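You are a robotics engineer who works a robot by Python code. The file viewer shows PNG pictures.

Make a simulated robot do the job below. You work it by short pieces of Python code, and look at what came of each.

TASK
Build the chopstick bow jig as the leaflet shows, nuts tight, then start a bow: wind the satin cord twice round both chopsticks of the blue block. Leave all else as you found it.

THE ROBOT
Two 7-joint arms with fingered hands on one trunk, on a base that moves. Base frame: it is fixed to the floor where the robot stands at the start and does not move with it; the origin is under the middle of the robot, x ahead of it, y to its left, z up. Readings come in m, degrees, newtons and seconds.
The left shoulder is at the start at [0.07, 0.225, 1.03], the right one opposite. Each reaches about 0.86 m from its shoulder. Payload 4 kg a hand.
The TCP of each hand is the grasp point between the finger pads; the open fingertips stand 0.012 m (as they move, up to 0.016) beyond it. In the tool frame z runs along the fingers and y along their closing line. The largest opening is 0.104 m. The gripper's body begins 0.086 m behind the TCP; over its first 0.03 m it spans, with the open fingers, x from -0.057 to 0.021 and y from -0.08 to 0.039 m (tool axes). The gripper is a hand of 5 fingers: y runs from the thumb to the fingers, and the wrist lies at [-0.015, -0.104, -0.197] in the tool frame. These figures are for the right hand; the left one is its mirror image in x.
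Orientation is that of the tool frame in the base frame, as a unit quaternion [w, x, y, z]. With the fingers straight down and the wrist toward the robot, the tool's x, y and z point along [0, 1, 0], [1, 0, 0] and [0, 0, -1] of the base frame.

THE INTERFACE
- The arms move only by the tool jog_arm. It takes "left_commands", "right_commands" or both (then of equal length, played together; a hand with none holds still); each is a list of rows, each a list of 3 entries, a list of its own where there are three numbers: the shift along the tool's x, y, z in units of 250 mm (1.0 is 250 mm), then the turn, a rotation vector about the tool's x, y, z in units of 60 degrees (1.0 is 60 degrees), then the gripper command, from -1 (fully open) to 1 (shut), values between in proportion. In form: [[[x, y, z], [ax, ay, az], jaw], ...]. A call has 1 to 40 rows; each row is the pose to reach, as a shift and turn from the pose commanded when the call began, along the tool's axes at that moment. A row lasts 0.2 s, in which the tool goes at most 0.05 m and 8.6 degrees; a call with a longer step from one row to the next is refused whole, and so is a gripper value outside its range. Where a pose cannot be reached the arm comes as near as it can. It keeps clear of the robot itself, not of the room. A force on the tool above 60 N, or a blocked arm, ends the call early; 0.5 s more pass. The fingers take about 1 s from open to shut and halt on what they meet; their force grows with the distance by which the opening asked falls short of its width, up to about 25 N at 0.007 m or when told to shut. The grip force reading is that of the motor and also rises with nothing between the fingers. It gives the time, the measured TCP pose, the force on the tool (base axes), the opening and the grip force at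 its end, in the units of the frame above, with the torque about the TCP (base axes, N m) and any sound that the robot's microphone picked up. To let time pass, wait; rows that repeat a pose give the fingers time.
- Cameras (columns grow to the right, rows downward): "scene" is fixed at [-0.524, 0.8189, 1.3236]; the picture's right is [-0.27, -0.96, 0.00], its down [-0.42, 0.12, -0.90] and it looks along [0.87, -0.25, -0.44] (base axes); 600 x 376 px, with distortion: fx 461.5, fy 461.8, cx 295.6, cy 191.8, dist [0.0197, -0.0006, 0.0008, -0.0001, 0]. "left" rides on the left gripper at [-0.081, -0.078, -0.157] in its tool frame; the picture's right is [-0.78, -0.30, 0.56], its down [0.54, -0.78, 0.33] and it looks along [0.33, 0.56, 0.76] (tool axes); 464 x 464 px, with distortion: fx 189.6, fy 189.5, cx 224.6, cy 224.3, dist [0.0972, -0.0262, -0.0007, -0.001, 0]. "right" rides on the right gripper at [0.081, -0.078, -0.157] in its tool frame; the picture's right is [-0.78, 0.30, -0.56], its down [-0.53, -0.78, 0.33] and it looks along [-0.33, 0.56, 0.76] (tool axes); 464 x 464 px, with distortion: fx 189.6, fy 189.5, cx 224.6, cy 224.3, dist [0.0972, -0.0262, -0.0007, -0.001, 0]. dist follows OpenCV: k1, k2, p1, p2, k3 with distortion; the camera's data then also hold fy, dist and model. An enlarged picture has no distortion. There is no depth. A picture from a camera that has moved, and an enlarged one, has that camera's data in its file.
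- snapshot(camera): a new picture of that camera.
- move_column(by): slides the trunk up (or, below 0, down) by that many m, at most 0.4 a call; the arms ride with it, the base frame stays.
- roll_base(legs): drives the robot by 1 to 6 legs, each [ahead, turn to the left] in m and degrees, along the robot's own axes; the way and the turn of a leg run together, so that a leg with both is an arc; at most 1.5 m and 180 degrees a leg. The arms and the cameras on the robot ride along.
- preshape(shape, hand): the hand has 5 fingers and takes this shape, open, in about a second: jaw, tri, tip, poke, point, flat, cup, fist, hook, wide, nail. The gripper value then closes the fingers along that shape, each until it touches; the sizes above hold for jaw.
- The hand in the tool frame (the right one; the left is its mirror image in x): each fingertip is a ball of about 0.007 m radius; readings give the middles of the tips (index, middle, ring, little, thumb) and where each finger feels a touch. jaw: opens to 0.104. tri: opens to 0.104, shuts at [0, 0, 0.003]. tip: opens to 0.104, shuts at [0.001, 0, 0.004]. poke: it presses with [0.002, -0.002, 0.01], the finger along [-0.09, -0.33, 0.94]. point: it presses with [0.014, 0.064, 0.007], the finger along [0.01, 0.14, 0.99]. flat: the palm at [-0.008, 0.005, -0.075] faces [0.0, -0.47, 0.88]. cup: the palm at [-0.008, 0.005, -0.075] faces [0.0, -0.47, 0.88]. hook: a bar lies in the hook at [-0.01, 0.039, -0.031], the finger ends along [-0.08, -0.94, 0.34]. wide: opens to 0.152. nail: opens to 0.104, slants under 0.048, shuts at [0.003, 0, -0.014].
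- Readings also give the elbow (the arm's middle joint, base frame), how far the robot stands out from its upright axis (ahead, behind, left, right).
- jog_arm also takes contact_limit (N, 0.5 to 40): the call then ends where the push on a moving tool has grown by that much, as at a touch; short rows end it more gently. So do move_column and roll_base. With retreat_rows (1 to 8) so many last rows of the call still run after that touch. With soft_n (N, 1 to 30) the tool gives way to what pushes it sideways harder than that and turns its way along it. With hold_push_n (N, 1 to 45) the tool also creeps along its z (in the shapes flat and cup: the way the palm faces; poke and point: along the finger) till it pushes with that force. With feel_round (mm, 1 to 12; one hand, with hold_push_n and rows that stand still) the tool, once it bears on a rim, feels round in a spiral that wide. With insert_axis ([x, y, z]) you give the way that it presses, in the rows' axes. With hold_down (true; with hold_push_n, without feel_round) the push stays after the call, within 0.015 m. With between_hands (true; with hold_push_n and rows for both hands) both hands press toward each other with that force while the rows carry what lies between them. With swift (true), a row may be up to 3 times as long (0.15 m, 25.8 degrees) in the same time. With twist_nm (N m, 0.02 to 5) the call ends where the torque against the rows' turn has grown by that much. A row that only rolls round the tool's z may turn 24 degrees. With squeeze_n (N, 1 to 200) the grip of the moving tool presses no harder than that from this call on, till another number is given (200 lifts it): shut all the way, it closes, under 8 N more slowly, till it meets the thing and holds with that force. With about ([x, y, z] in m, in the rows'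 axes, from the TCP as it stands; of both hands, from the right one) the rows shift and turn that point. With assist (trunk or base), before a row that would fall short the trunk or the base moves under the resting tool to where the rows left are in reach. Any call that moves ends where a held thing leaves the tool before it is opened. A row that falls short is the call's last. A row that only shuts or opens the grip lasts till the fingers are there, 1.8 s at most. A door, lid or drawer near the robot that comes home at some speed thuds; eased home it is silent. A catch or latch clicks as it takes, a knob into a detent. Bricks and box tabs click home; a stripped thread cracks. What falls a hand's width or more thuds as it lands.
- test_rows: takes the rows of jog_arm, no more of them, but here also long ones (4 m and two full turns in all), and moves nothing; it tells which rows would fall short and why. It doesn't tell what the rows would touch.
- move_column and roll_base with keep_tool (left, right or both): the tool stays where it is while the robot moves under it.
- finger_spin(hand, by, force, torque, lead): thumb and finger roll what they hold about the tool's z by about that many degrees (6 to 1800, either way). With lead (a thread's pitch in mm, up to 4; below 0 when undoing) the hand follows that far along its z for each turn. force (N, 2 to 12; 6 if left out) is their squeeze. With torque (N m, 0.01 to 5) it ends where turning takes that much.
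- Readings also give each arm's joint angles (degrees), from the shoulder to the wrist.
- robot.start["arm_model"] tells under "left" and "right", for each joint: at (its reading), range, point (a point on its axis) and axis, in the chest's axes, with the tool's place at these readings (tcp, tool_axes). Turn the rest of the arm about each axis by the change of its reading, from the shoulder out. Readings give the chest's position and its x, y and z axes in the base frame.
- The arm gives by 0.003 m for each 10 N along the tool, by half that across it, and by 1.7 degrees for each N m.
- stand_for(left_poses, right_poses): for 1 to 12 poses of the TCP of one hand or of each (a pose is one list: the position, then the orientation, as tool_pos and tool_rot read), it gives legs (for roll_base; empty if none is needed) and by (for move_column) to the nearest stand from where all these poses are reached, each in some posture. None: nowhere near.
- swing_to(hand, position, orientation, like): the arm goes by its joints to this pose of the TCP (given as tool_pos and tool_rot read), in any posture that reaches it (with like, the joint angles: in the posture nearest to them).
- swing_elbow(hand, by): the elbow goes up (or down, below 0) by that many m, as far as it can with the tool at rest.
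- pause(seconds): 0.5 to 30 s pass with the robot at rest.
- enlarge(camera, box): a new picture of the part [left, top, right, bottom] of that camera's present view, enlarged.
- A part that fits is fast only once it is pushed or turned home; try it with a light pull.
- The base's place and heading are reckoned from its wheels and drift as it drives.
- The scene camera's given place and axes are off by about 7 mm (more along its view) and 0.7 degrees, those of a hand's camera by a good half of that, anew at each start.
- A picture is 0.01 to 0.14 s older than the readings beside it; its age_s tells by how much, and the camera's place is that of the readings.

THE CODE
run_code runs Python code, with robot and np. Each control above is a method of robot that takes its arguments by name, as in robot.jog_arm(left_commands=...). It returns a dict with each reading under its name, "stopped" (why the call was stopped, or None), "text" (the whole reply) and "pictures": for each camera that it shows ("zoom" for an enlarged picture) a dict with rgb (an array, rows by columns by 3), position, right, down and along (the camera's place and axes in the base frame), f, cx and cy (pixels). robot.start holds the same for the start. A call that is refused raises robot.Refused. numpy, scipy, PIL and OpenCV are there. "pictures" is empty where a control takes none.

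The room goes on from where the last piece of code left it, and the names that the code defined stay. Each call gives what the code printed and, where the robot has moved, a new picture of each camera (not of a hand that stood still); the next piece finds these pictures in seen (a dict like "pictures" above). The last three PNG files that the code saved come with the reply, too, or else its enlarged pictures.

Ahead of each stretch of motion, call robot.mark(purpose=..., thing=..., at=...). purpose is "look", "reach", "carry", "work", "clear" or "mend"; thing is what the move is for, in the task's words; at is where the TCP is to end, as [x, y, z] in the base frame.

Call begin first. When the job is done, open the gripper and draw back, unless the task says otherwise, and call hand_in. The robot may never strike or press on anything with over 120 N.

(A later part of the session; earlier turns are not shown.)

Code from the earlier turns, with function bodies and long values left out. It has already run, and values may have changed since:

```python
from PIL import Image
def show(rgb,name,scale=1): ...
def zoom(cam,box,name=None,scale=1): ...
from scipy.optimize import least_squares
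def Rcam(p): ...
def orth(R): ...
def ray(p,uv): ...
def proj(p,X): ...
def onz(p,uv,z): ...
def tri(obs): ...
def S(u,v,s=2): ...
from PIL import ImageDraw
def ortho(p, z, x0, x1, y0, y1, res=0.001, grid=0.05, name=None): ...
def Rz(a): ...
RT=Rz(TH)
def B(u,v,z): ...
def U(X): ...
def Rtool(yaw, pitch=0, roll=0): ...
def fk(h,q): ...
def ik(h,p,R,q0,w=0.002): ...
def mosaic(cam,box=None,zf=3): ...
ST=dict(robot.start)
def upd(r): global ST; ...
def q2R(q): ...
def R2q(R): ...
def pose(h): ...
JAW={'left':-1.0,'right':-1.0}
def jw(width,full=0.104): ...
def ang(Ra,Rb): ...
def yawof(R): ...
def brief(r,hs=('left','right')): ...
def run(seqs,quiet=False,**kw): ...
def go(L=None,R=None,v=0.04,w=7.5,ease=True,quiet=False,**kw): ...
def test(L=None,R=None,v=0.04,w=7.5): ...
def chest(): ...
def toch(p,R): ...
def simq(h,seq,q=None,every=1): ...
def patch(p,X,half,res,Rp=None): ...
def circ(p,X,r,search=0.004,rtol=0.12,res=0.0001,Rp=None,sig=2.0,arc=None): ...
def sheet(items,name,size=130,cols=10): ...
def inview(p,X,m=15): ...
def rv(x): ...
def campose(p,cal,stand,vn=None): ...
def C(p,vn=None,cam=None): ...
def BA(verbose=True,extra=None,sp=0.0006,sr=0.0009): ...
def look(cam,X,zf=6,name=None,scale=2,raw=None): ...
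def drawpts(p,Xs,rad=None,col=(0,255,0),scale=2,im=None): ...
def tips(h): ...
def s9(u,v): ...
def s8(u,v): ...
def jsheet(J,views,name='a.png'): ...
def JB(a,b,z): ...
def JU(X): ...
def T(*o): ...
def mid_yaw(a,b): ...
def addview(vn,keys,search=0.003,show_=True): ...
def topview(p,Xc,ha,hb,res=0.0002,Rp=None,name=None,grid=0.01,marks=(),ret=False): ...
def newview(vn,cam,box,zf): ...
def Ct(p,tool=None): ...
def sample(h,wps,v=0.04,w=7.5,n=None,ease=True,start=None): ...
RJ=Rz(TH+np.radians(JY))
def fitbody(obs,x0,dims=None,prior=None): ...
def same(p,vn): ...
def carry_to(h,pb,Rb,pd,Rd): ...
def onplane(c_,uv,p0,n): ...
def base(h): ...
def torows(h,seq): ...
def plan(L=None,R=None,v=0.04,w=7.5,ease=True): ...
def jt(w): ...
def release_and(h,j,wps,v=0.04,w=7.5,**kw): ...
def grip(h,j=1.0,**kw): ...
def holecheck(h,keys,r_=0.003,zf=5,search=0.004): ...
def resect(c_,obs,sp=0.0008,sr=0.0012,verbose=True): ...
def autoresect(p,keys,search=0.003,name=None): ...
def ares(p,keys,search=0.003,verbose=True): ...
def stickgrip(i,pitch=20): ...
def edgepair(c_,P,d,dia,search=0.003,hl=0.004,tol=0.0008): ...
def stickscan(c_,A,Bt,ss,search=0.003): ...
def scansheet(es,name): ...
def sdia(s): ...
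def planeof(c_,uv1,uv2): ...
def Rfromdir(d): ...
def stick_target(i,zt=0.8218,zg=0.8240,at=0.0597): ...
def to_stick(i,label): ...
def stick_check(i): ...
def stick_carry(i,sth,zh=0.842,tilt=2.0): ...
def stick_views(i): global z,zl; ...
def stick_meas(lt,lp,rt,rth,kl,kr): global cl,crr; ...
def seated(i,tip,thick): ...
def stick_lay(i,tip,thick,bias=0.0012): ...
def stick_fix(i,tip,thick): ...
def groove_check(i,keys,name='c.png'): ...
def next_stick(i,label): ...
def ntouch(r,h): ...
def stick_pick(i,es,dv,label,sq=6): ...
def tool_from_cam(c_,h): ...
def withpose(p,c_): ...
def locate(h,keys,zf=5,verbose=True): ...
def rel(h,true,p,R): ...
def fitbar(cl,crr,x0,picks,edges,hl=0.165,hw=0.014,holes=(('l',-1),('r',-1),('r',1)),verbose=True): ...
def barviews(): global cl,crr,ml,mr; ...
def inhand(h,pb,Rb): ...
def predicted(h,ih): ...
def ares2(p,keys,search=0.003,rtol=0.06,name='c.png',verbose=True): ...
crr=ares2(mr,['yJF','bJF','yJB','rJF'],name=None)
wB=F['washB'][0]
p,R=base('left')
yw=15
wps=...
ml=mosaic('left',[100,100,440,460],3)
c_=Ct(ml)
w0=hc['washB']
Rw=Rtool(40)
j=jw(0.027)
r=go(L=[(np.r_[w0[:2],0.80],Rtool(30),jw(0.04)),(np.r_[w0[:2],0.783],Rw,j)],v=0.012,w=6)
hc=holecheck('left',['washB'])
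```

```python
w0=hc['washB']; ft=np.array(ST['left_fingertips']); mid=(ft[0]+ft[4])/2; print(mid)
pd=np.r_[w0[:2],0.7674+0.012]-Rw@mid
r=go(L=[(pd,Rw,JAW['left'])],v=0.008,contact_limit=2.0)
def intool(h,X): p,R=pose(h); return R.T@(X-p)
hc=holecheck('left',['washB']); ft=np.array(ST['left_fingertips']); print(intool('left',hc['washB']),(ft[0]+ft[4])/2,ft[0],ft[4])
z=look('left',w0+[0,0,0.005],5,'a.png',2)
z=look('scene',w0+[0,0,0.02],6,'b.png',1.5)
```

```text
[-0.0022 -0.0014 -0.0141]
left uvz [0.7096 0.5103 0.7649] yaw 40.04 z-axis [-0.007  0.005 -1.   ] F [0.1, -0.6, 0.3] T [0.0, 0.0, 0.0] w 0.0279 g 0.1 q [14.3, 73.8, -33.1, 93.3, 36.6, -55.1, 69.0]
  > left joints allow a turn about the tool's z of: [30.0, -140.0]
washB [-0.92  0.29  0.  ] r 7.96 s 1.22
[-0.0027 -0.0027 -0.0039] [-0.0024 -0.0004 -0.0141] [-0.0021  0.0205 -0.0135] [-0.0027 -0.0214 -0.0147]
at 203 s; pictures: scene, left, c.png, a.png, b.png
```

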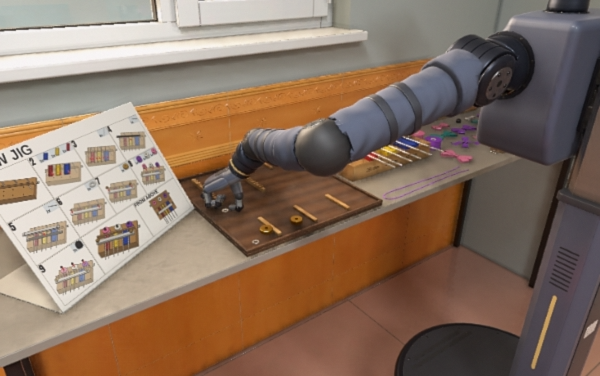

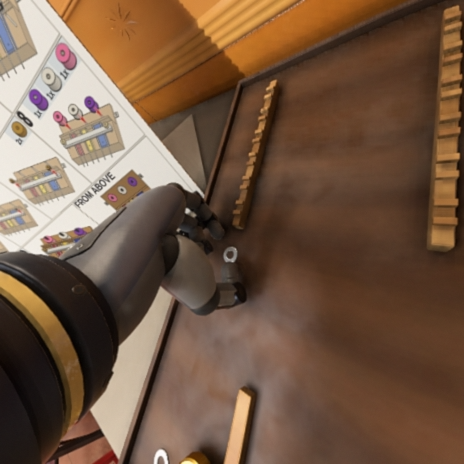

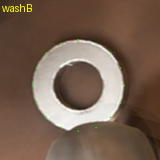

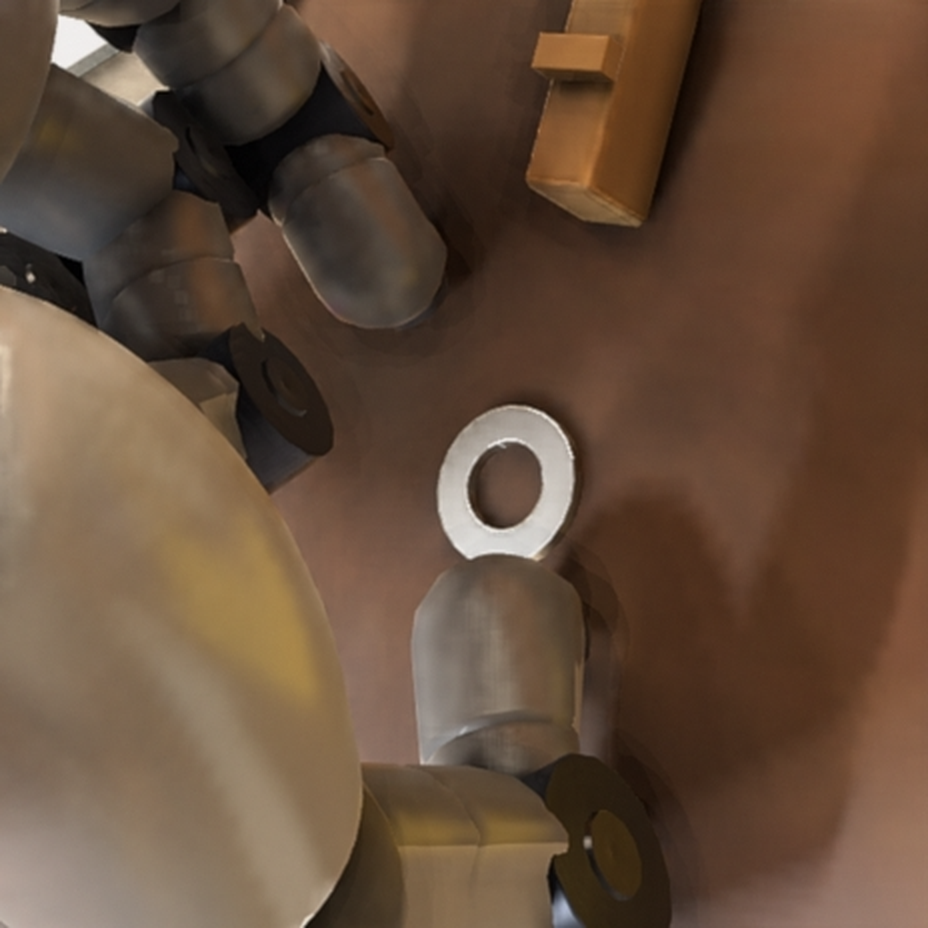

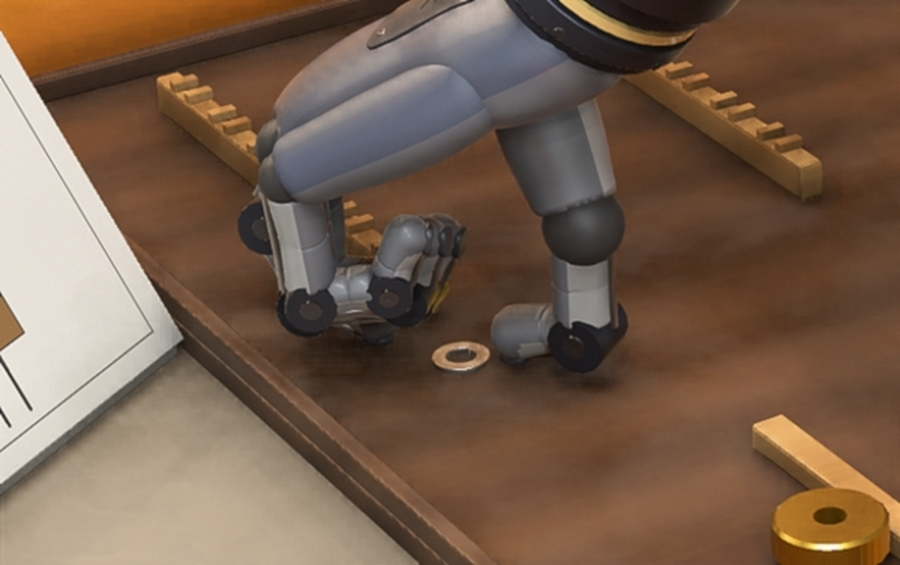

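```python
p,R=base('left'); p1=p+R@[-0.0002,-0.002,0]; j=JAW['left']
r=run({'left':[(p1,R,j)]*5},hold_push_n=3)
print(ST['left_fingertips'])
def still(h,j,n=1,**kw):
    r=upd(robot.jog_arm(**{h+'_commands':[[[0,0,0],[0,0,0],j]]*n},**kw)); JAW[h]=j; brief(r,[h]); return r
z=look('scene',w0+[0,0,0.02],6,'b.png',1.5)
```

```text
left uvz [0.7096 0.5093 0.7607] yaw 40.04 z-axis [-0.001  0.006 -1.   ] F [-2.0, 1.0, 3.1] T [0.02, -0.05, 0.04] w 0.0275 g 0.0 q [13.8, 73.5, -33.1, 93.3, 35.6, -54.7, 69.8]
  > left_mean force: [-0.33, 0.14, 1.31]
  > left_touch: [[-0.0059, 0.0161, -0.007], -, -, -, [-0.0018, -0.0215, -0.0066]]
  > right_mean force: [-0.21, -0.13, 0.03]
  > left joints allow a turn about the tool's z of: [30.0, -140.0]
[[-0.0021, 0.0205, -0.0135], [0.0089, -0.0044, -0.0466], [0.0251, -0.007, -0.0547], [0.0363, -0.0081, -0.0614], [-0.0019, -0.022, -0.0148]]
at 205 s; pictures: scene, left, b.png
```

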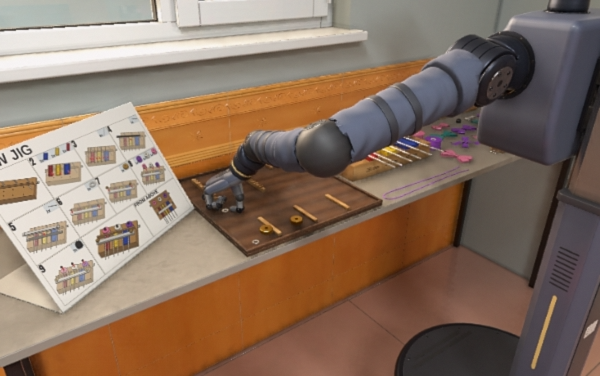

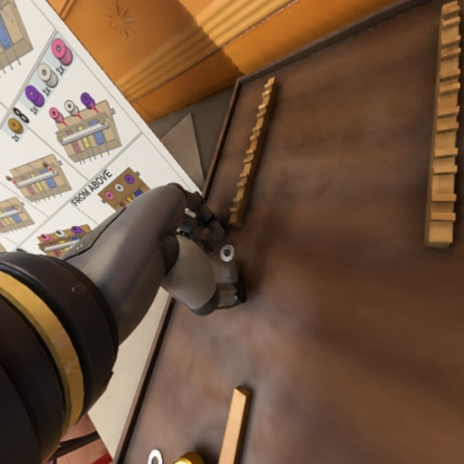

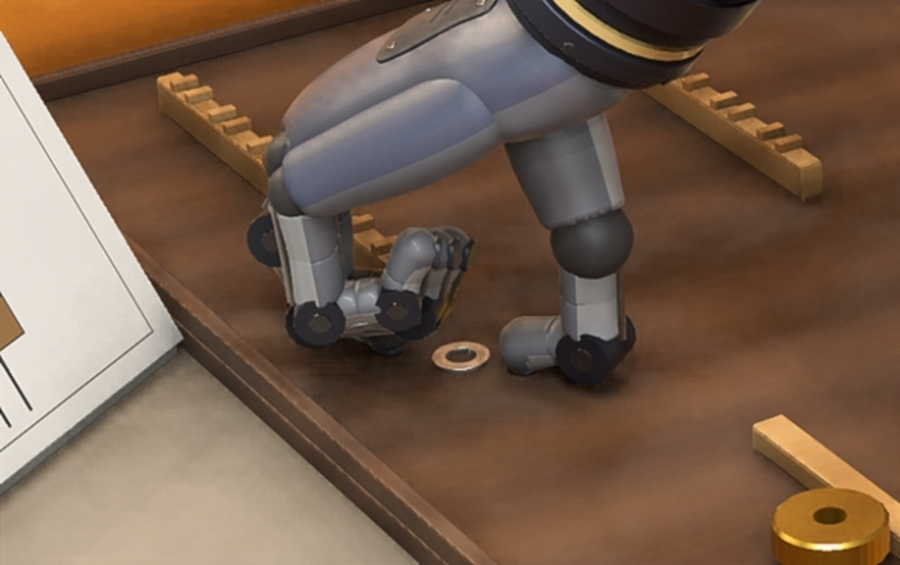

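```python
r=still('left',1,1,squeeze_n=5,hold_push_n=3)
print(ST['left_fingertips'])
z=look('left',w0+[0,0,0.005],6,'a.png',2)
z=look('scene',w0+[0,0,0.02],6,'b.png',1.5)
```

```text
left uvz [0.7083 0.5074 0.7601] yaw 40.04 z-axis [-0.001  0.006 -1.   ] F [1.5, 0.3, 2.3] T [0.05, -0.01, 0.0] w 0.0176 g 0.1 q [13.7, 73.5, -33.1, 93.5, 35.6, -54.8, 69.9]
  > left_touch: [[-0.0057, 0.0149, -0.007], -, -, -, -]
  > left joints allow a turn about the tool's z of: [30.0, -140.0]
[[-0.0024, 0.0139, -0.0138], [0.0081, -0.0039, -0.0473], [0.0251, -0.007, -0.0547], [0.0363, -0.0081, -0.0614], [-0.0021, -0.0159, -0.0152]]
at 206 s; pictures: scene, left, a.png, b.png
```

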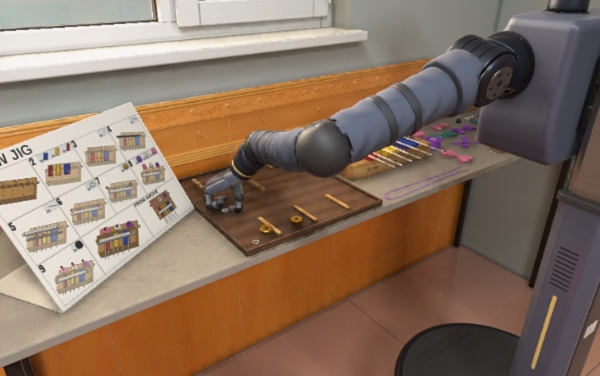

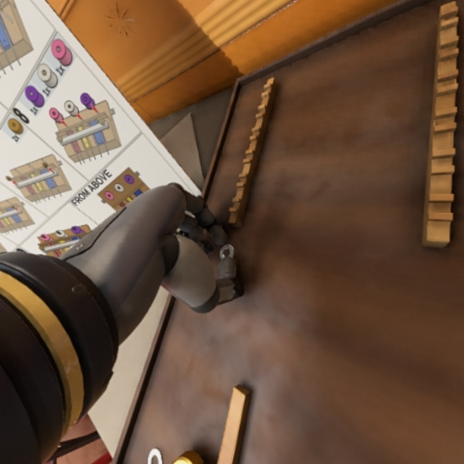

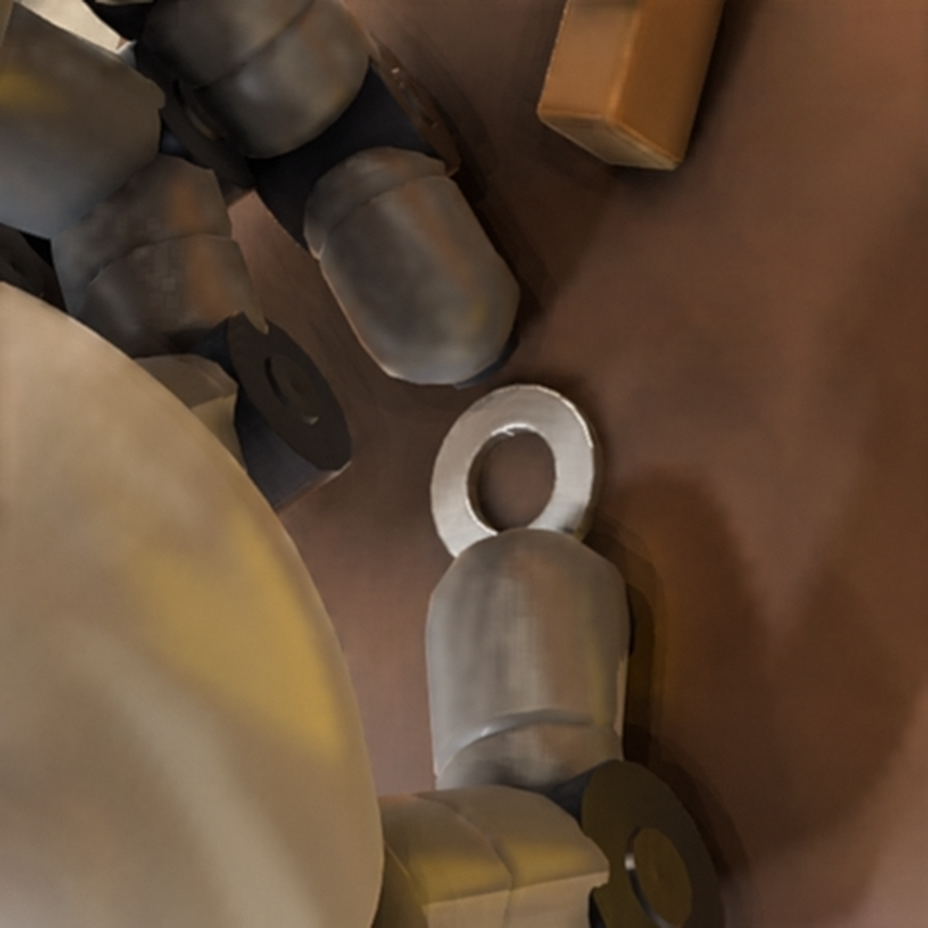

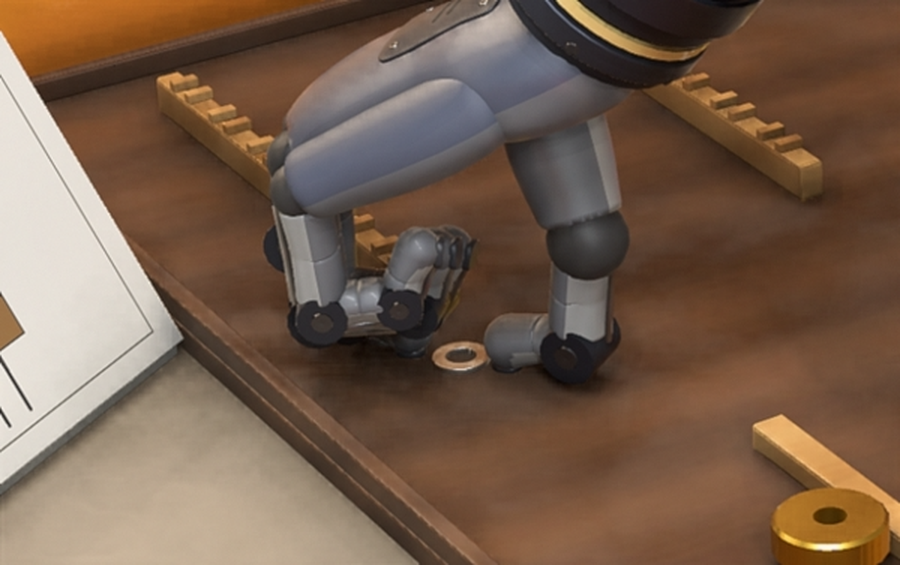

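```python
r=still('left',1,6,squeeze_n=5,hold_push_n=3)
print(ST['left_fingertips'])
z=look('left',w0+[0,0,0.005],6,'a.png',2)
z=look('scene',w0+[0,0,0.02],6,'b.png',1.5)
```

```text
left uvz [0.7081 0.507  0.7606] yaw 40.04 z-axis [-0.001  0.006 -1.   ] F [0.1, 0.4, 3.5] T [0.04, -0.02, -0.03] w 0.009 g 5.3 q [13.7, 73.6, -33.1, 93.5, 35.6, -54.8, 69.9]
  > left_mean force: [0.11, 0.24, 3.22]
  > left_touch: [[-0.0036, 0.0092, -0.0075], -, -, -, [-0.0009, -0.0092, -0.0081]]
  > right_mean force: [0.0, -0.19, 0.07]
  > left joints allow a turn about the tool's z of: [30.0, -140.0]
[[-0.0029, 0.0108, -0.0144], [0.0084, -0.0034, -0.0548], [0.0252, -0.0067, -0.0632], [0.0352, -0.007, -0.0677], [-0.0021, -0.0135, -0.0152]]
at 207 s; pictures: scene, left, a.png, b.png
```

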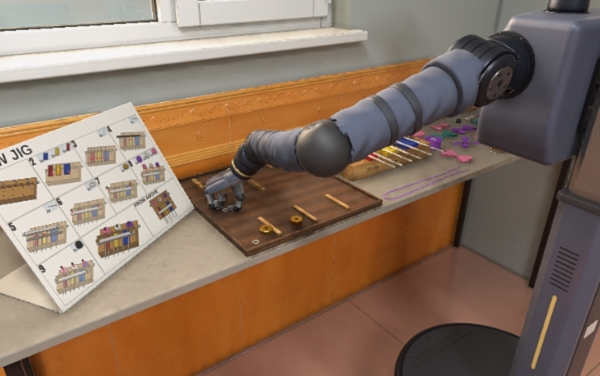

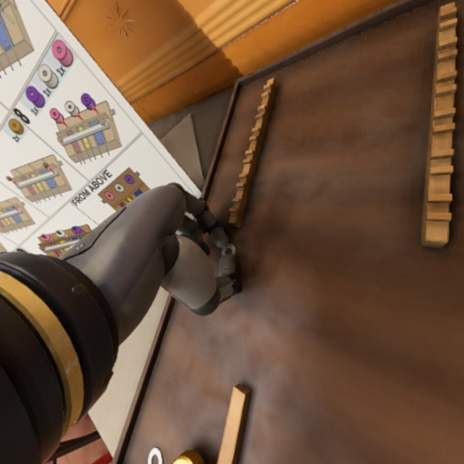

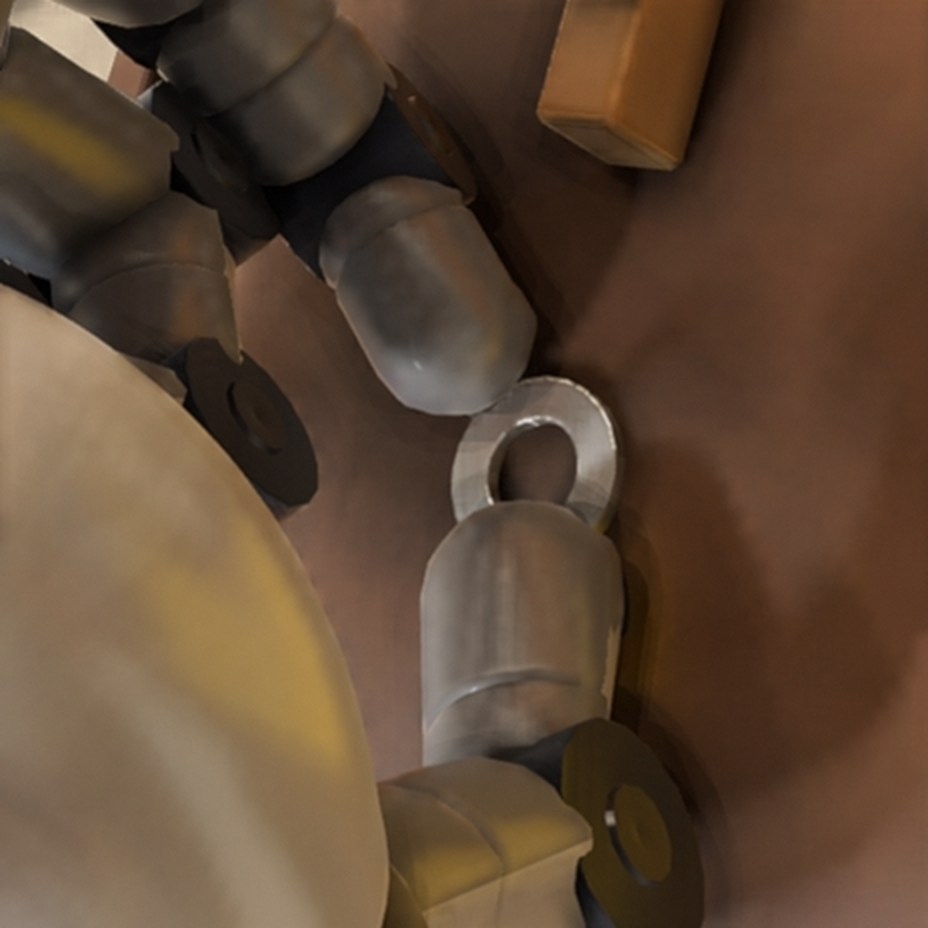

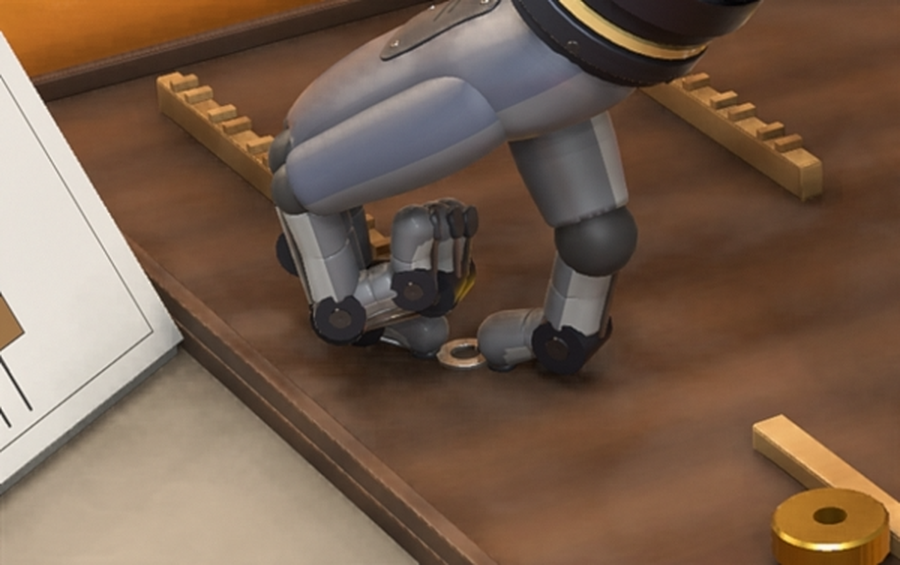

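```python
robot.mark(purpose='carry',thing='washer',at=[float(x) for x in JB(0,0.148,0.85)])
p,R=base('left')
r=run({'left':[(p+[0,0,0.008*i],R,1) for i in range(1,6)]})
print(ST['left_fingertips'])
p,R=pose('left'); Xw=p+R@[-0.003,0,-0.009]
z=look('left',Xw,6,'a.png',2)
z2=look('scene',Xw,6,'b.png',1.5)
```

```text
left uvz [0.7088 0.5091 0.7996] yaw 40.15 z-axis [-0.003  0.007 -1.   ] F [-0.6, -0.7, -0.2] T [0.01, 0.02, 0.05] w 0.0088 g 2.9 q [14.7, 77.7, -31.3, 97.4, 39.9, -57.9, 69.0]
  > left_touch: [[-0.0025, 0.0063, -0.0067], -, -, -, [-0.0011, -0.0094, -0.0076]]
  > left joints allow a turn about the tool's z of: [30.0, -150.0]
[[-0.0036, 0.0116, -0.0132], [0.0079, -0.0031, -0.0539], [0.0255, -0.0057, -0.0615], [0.036, -0.0069, -0.0672], [-0.0021, -0.0135, -0.0152]]
at 208 s; pictures: scene, left, a.png, b.png
```

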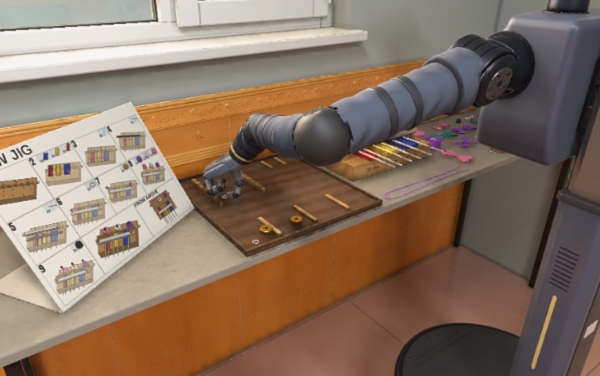

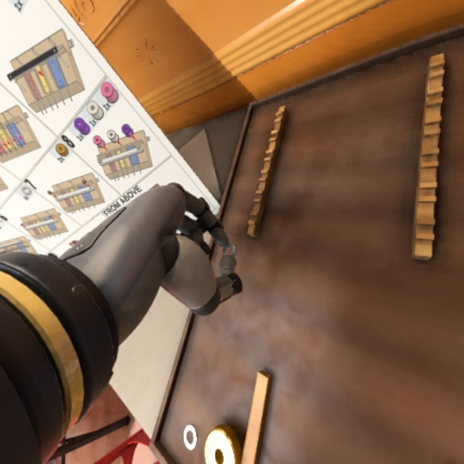

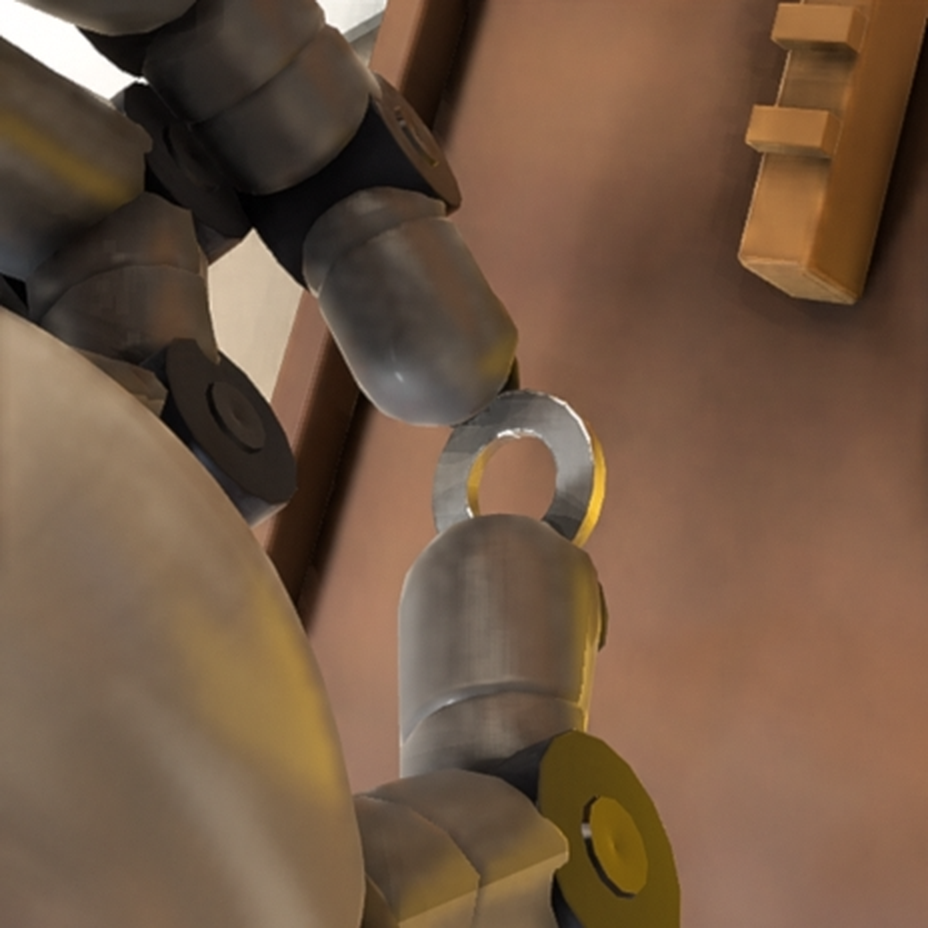

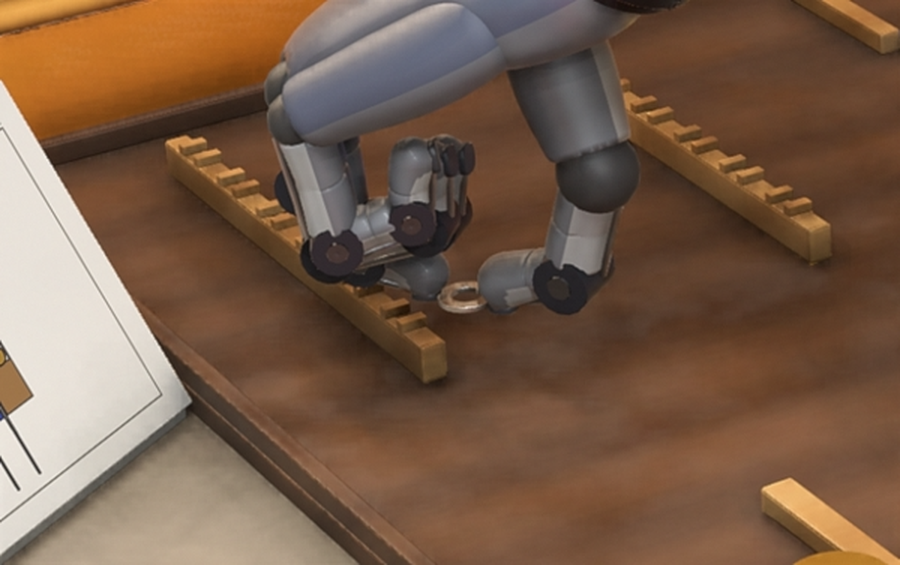

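```python
def fitring(obs,P0,R0_,sp=(0.01,0.01,0.01),sr=0.4,verbose=True):
    """obs: (cam,uv,radius,dz) points on circles about the body's z (up)"""
    def f(x):
        R=R0_@rv([x[3],x[4],0]); P=P0+x[:3]; out=[]
        for c_,uv,rad,dz in obs:
            o,d=ray(c_,uv); Pc=P+R[:,2]*dz; t=((Pc-o)@R[:,2])/(d@R[:,2]); e=o+t*d-Pc; n=e/np.linalg.norm(e)
            tt=np.cross(R[:,2],n); m=np.cross(tt,d); m/=np.linalg.norm(m)
            out.append((np.linalg.norm(e)-rad)*abs(n@m)/0.00015)
        return np.array(out+list(x[:3]/np.array(sp))+list(x[3:]/sr))
    s=least_squares(f,np.zeros(5),x_scale=[1e-3]*3+[0.05]*2); R=R0_@rv([s.x[3],s.x[4],0]); P=P0+s.x[:3]
    cov=np.linalg.inv(s.jac.T@s.jac)
    if verbose: print('res',np.round(s.fun[:-5]*0.15,2),'sd',np.round(np.sqrt(np.diag(cov))*[1e3,1e3,1e3,57,57],2))
    return P,R
c_=Ct(z)
outer=[(519,390),(556,398),(580,420),(592,445),(595,480),(588,515),(575,537),(436,520),(433,490),(440,455)]
inner=[(520,430),(548,442),(556,470),(553,500),(543,520),(470,510),(468,485),(480,452),(497,436)]
obs=[(c_,S(*u),0.008,0) for u in outer]+[(c_,S(*u),0.0042,0) for u in inner]
p,R=pose('left')
P,Rw_=fitring(obs,p+R@[-0.003,-0.001,-0.0085],np.eye(3),sp=(0.003,0.003,0.0008))
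print(R.T@(P-p),R.T@Rw_[:,2])
```

```text
res [-0.29 -0.22 -0.11 -0.01 -0.03 -0.01 -0.16 -0.14 -0.07 -0.04  0.19  0.38  0.09  0.13  0.22  0.22  0.14  0.14  0.17] sd [0.11 0.55 0.76 0.99 1.4 ]
[-0.0041 -0.0016 -0.0082] [ 0.0456 -0.0201 -0.9988]
at 208 s; pictures: none, as the robot has not moved
```

```python
IHw=R.T@(P-p)
Rd=Rtool(0); pd=JB(0,0.148,0.868)-Rd@IHw
wps=[(B(0.715,0.47,0.85),Rtool(33),1),(B(0.735,0.25,0.885),Rtool(10),1),(pd+RT@[0,0.02,0.014],Rd,1),(pd,Rd,1)]
r=go(L=wps,v=0.03,w=6)
p,R=pose('left'); Xw=p+R@IHw
zl=look('left',Xw,6,'a.png',2); zr=look('right',Xw,6,None); 
def crop(z,X,half=60,scale=7,name='b.png',cam=None):
    u,v=proj(cam or C(z),X)[0]; x0_,y0_=int(u-half),int(v-half)
    im=Image.fromarray(np.asarray(z['rgb']).astype(np.uint8)).crop((x0_,y0_,x0_+2*half,y0_+2*half)).resize((2*half*scale,2*half*scale),Image.BICUBIC); im.save(name)
    return lambda a,b:(x0_+(a+.5)/scale-.5,y0_+(b+.5)/scale-.5)
Tr=crop(zr,Xw)
```

```text
left uvz [0.7454 0.1001 0.861 ] yaw -0.04 z-axis [-0.001  0.002 -1.   ] F [0.1, 0.4, -0.6] T [0.04, 0.0, 0.04] w 0.0088 g 2.2 q [42.4, 35.3, -49.7, 116.1, 26.3, -91.2, 54.5]
  > left_touch: [[-0.0022, 0.0053, -0.0063], -, -, -, [-0.0005, -0.0093, -0.0067]]
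  > left joints allow a turn about the tool's z of: [220.0, -110.0]
at 212 s; pictures: scene, left, a.png, b.png
```

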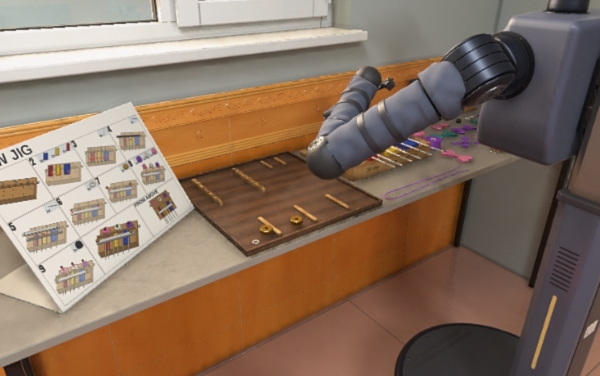

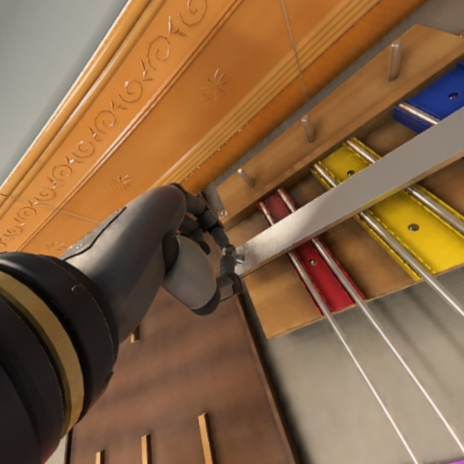

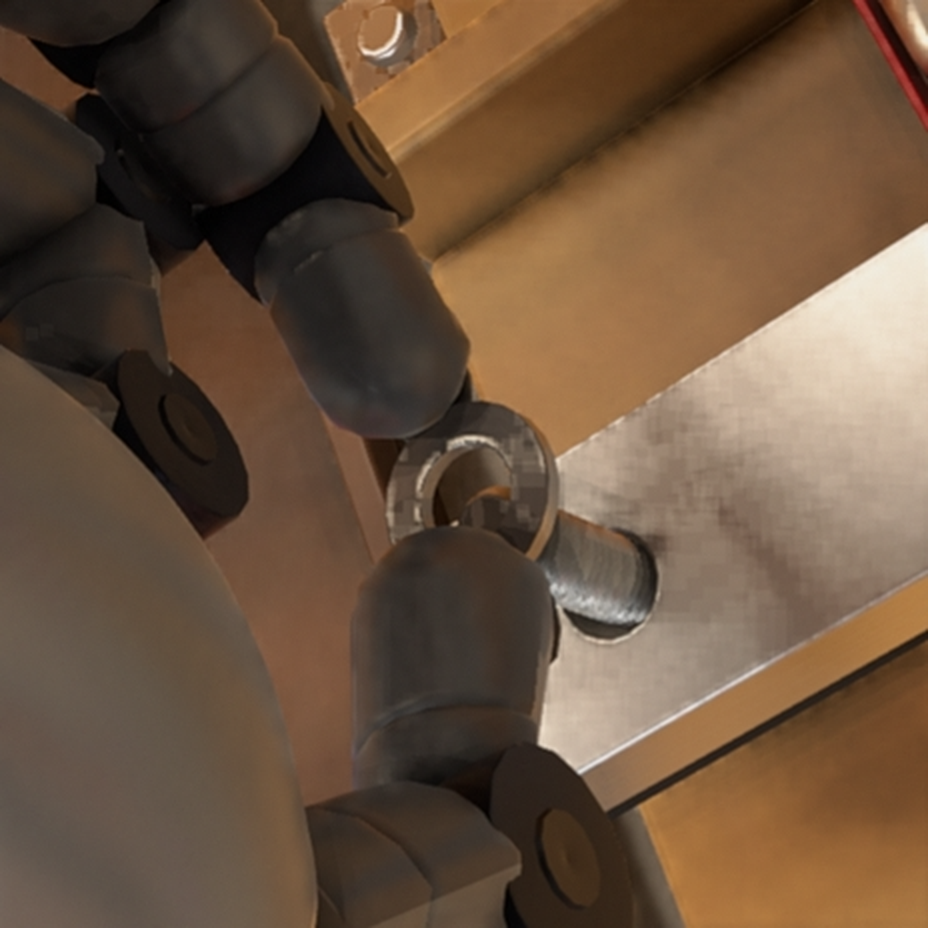

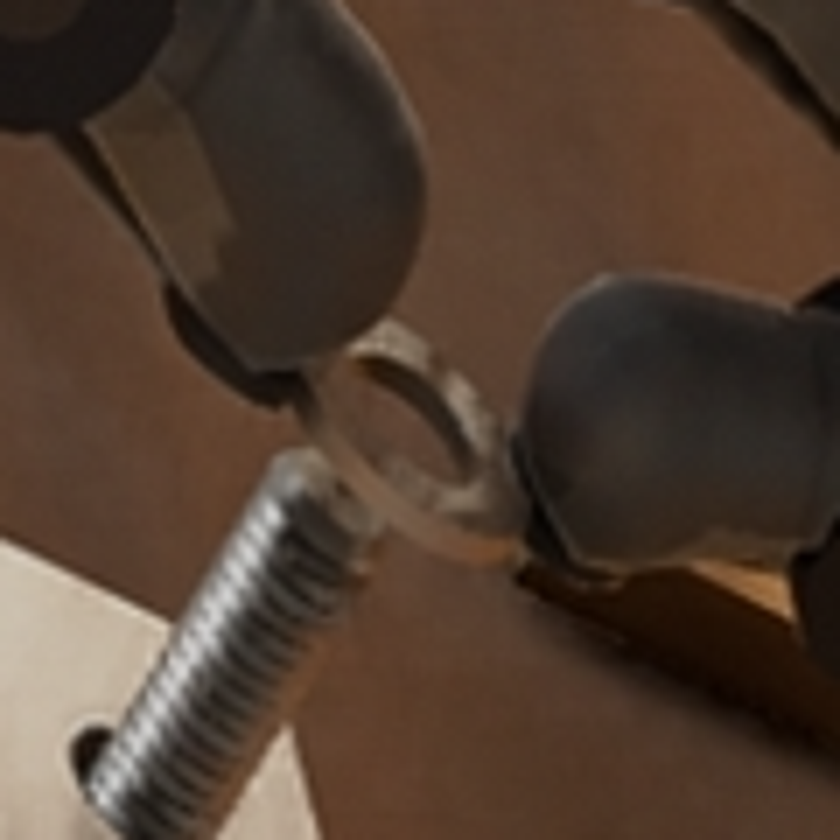

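```python
def recam(z,c1):
    q=dict(z); q.update({k:c1[k] for k in ('position','right','down','along')}); return q
tp,c1=locate('left',['rJF','rJB','yJF','yJB','bJB'],zf=6); cL=recam(zl,c1)
CRR={k:crr[k] for k in ('position','right','down','along')}; cR=recam(zr,CRR)
outer=[(471,401),(510,410),(535,435),(547,470),(546,505),(536,535),(389,520),(387,495),(395,462),(410,440)]
inner=[(472,436),(498,446),(512,470),(511,498),(421,515),(419,495),(428,465),(448,443)]
obs=[(cL,S(*u),0.008,0) for u in outer]+[(cL,S(*u),0.0042,0) for u in inner]
obs+=[(cR,Tr(*u),0.008,0) for u in [(385,320),(430,345),(480,400),(510,450),(528,510)]]+[(cR,Tr(*u),0.0042,0) for u in [(360,357),(410,368),(455,420),(473,465),(455,487)]]+[(cR,Tr(*u),0.008,-0.0016) for u in [(480,567),(420,540),(350,480)]]
P,Rw_=fitring(obs,tp[0]+tp[1]@IHw,np.eye(3),sp=(0.003,0.003,0.003))
print(JU(P),RJ.T@Rw_[:,2], tp[1].T@(P-tp[0]))
def overlay(c_,rings,name,half=60,scale=7,X=None):
    X=rings[0][0] if X is None else X
    u,v=proj(c_,X)[0]; x0_,y0_=int(u-half),int(v-half)
    im=Image.fromarray(np.asarray(c_['rgb']).astype(np.uint8)).crop((x0_,y0_,x0_+2*half,y0_+2*half)).resize((2*half*scale,2*half*scale),Image.BICUBIC); d=ImageDraw.Draw(im)
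    for P_,R_,rad,col in rings:
        for t in np.linspace(0,2*np.pi,24,endpoint=False):
            a,b=proj(c_,P_+R_@[rad*np.cos(t),rad*np.sin(t),0])[0]; a=(a-x0_+.5)*scale; b=(b-y0_+.5)*scale; d.ellipse([a-1.5,b-1.5,a+1.5,b+1.5],fill=col)
    im.save(name)
G=(0,255,0); Cy=(0,255,255); I3=np.eye(3)
rings=[(P,Rw_,0.008,G),(P,Rw_,0.0042,G),(JB(0,0.148,0.861),I3,0.004,Cy),(JB(0,0.148,0.842),I3,0.004,Cy)]
overlay(cL,rings,'a.png',110,4); overlay(cR,rings,'b.png')
```

```text
resect shift [-1.52  0.72  0.98] [0.   0.01 0.06] res [ 0.35 -0.17 -0.43  3.89 -0.02 -0.13 -0.1  -0.29  0.11  0.09]
res [-0.38 -0.48 -0.31 -0.08  0.1   0.21 -0.21 -0.05 -0.02 -0.24  0.37  0.36  0.41  0.36  0.34  0.34  0.36  0.41 -0.2   0.12  0.04 -0.09 -0.06 -0.11  0.14 -0.05
 -0.06  0.2   0.05 -0.17 -0.2 ] sd [0.06 0.09 0.09 0.44 0.82]
[0.0002 0.1459 0.8683] [0.0284 0.0184 0.9994] [-0.0034 -0.0003 -0.0063]
at 212 s; pictures: c.png, a.png, b.png
```

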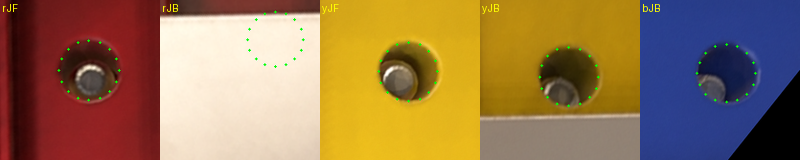

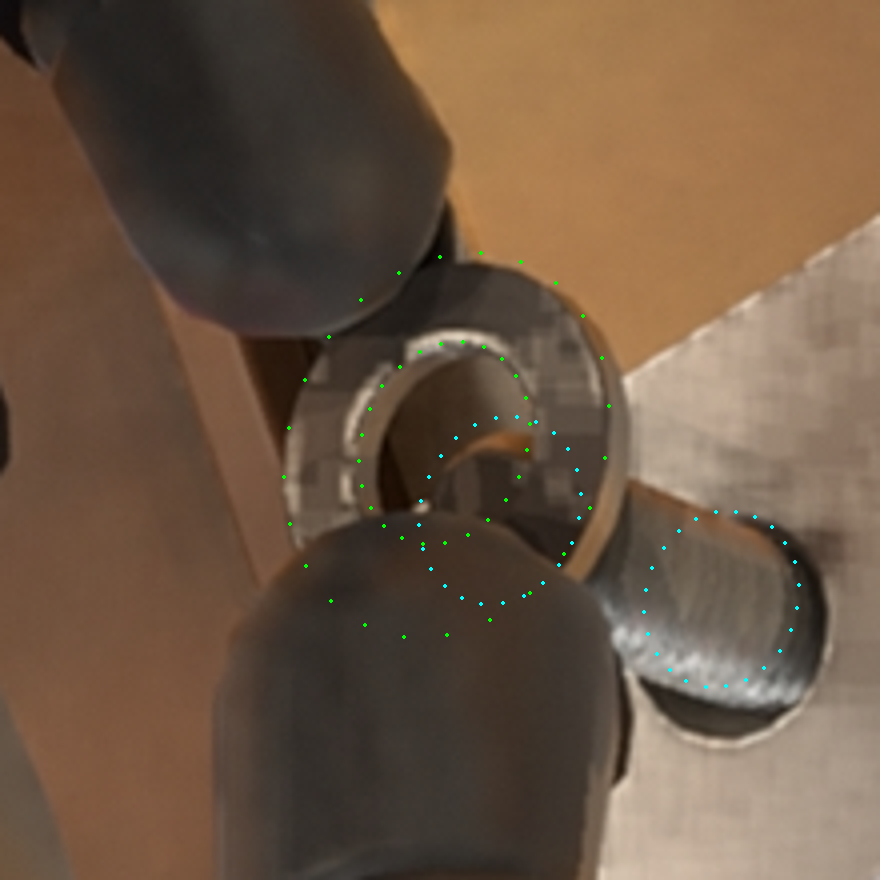

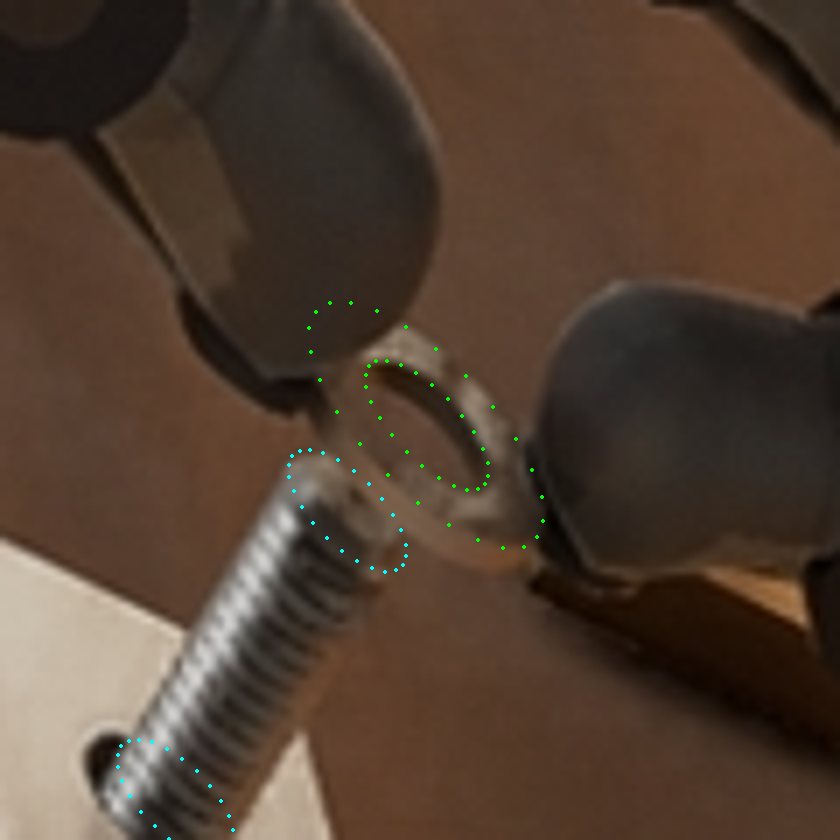

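```python
tp,c1=locate('left',['rJF','yJF','yJB','bJB'],zf=6); cL=recam(zl,c1)
obsL=[(cL,S(*u),0.0078,0) for u in outer]+[(cL,S(*u),0.0045,0) for u in inner]
obsR=[(cR,Tr(*u),0.0078,0) for u in [(385,320),(430,345),(480,400),(510,450),(528,510)]]+[(cR,Tr(*u),0.0042,0) for u in [(360,357),(410,368),(455,420),(473,465),(455,487)]]+[(cR,Tr(*u),0.008,-0.0016) for u in [(480,567),(420,540),(350,480)]]
P,Rw_=fitring(obsL+obsR,tp[0]+tp[1]@IHw,np.eye(3),sp=(0.003,0.003,0.003))
print(JU(P),RJ.T@Rw_[:,2], tp[1].T@(P-tp[0]))
P1,Rw1=fitring(obsL,tp[0]+tp[1]@[-0.0035,-0.001,-0.0075],np.eye(3),sp=(0.003,0.003,0.0003))
print(JU(P1),RJ.T@Rw1[:,2], tp[1].T@(P1-tp[0]))
rings=[(P,Rw_,0.0078,G),(P,Rw_,0.0045,G),(JB(0,0.148,0.862),I3,0.003,(255,0,0)),(JB(0,0.148,0.861),I3,0.004,Cy),(JB(0,0.148,0.842),I3,0.004,Cy)]
overlay(cL,rings,'a.png',110,4); overlay(cR,rings,'b.png',70,6,X=JB(0,0.148,0.858))
```

```text
resect shift [-1.21  0.58  0.5 ] [0.01 0.   0.02] res [ 0.16  0.13 -0.02  0.05 -0.26 -0.18  0.07  0.04]
res [-0.11 -0.21 -0.12  0.02  0.14  0.22 -0.1   0.08  0.14 -0.06  0.19  0.14  0.13  0.03  0.03  0.09  0.17  0.24 -0.15  0.13  0.01 -0.12 -0.04 -0.03  0.1  -0.15
 -0.2   0.17  0.01 -0.18 -0.21] sd [0.06 0.09 0.09 0.44 0.84]
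[-0.0001  0.1453  0.8686] [0.0208 0.0156 0.9997] [-0.0038 -0.0009 -0.0071]
res [-0.19 -0.19 -0.1  -0.02  0.04  0.06 -0.11  0.03  0.03 -0.2   0.17  0.16  0.13 -0.04  0.04  0.07  0.11  0.17] sd [0.13 0.19 0.3  0.83 1.65]
[-0.0003  0.1451  0.869 ] [-0.0192  0.025   0.9995] [-0.0039 -0.0011 -0.0075]
at 212 s; pictures: c.png, a.png, b.png
```

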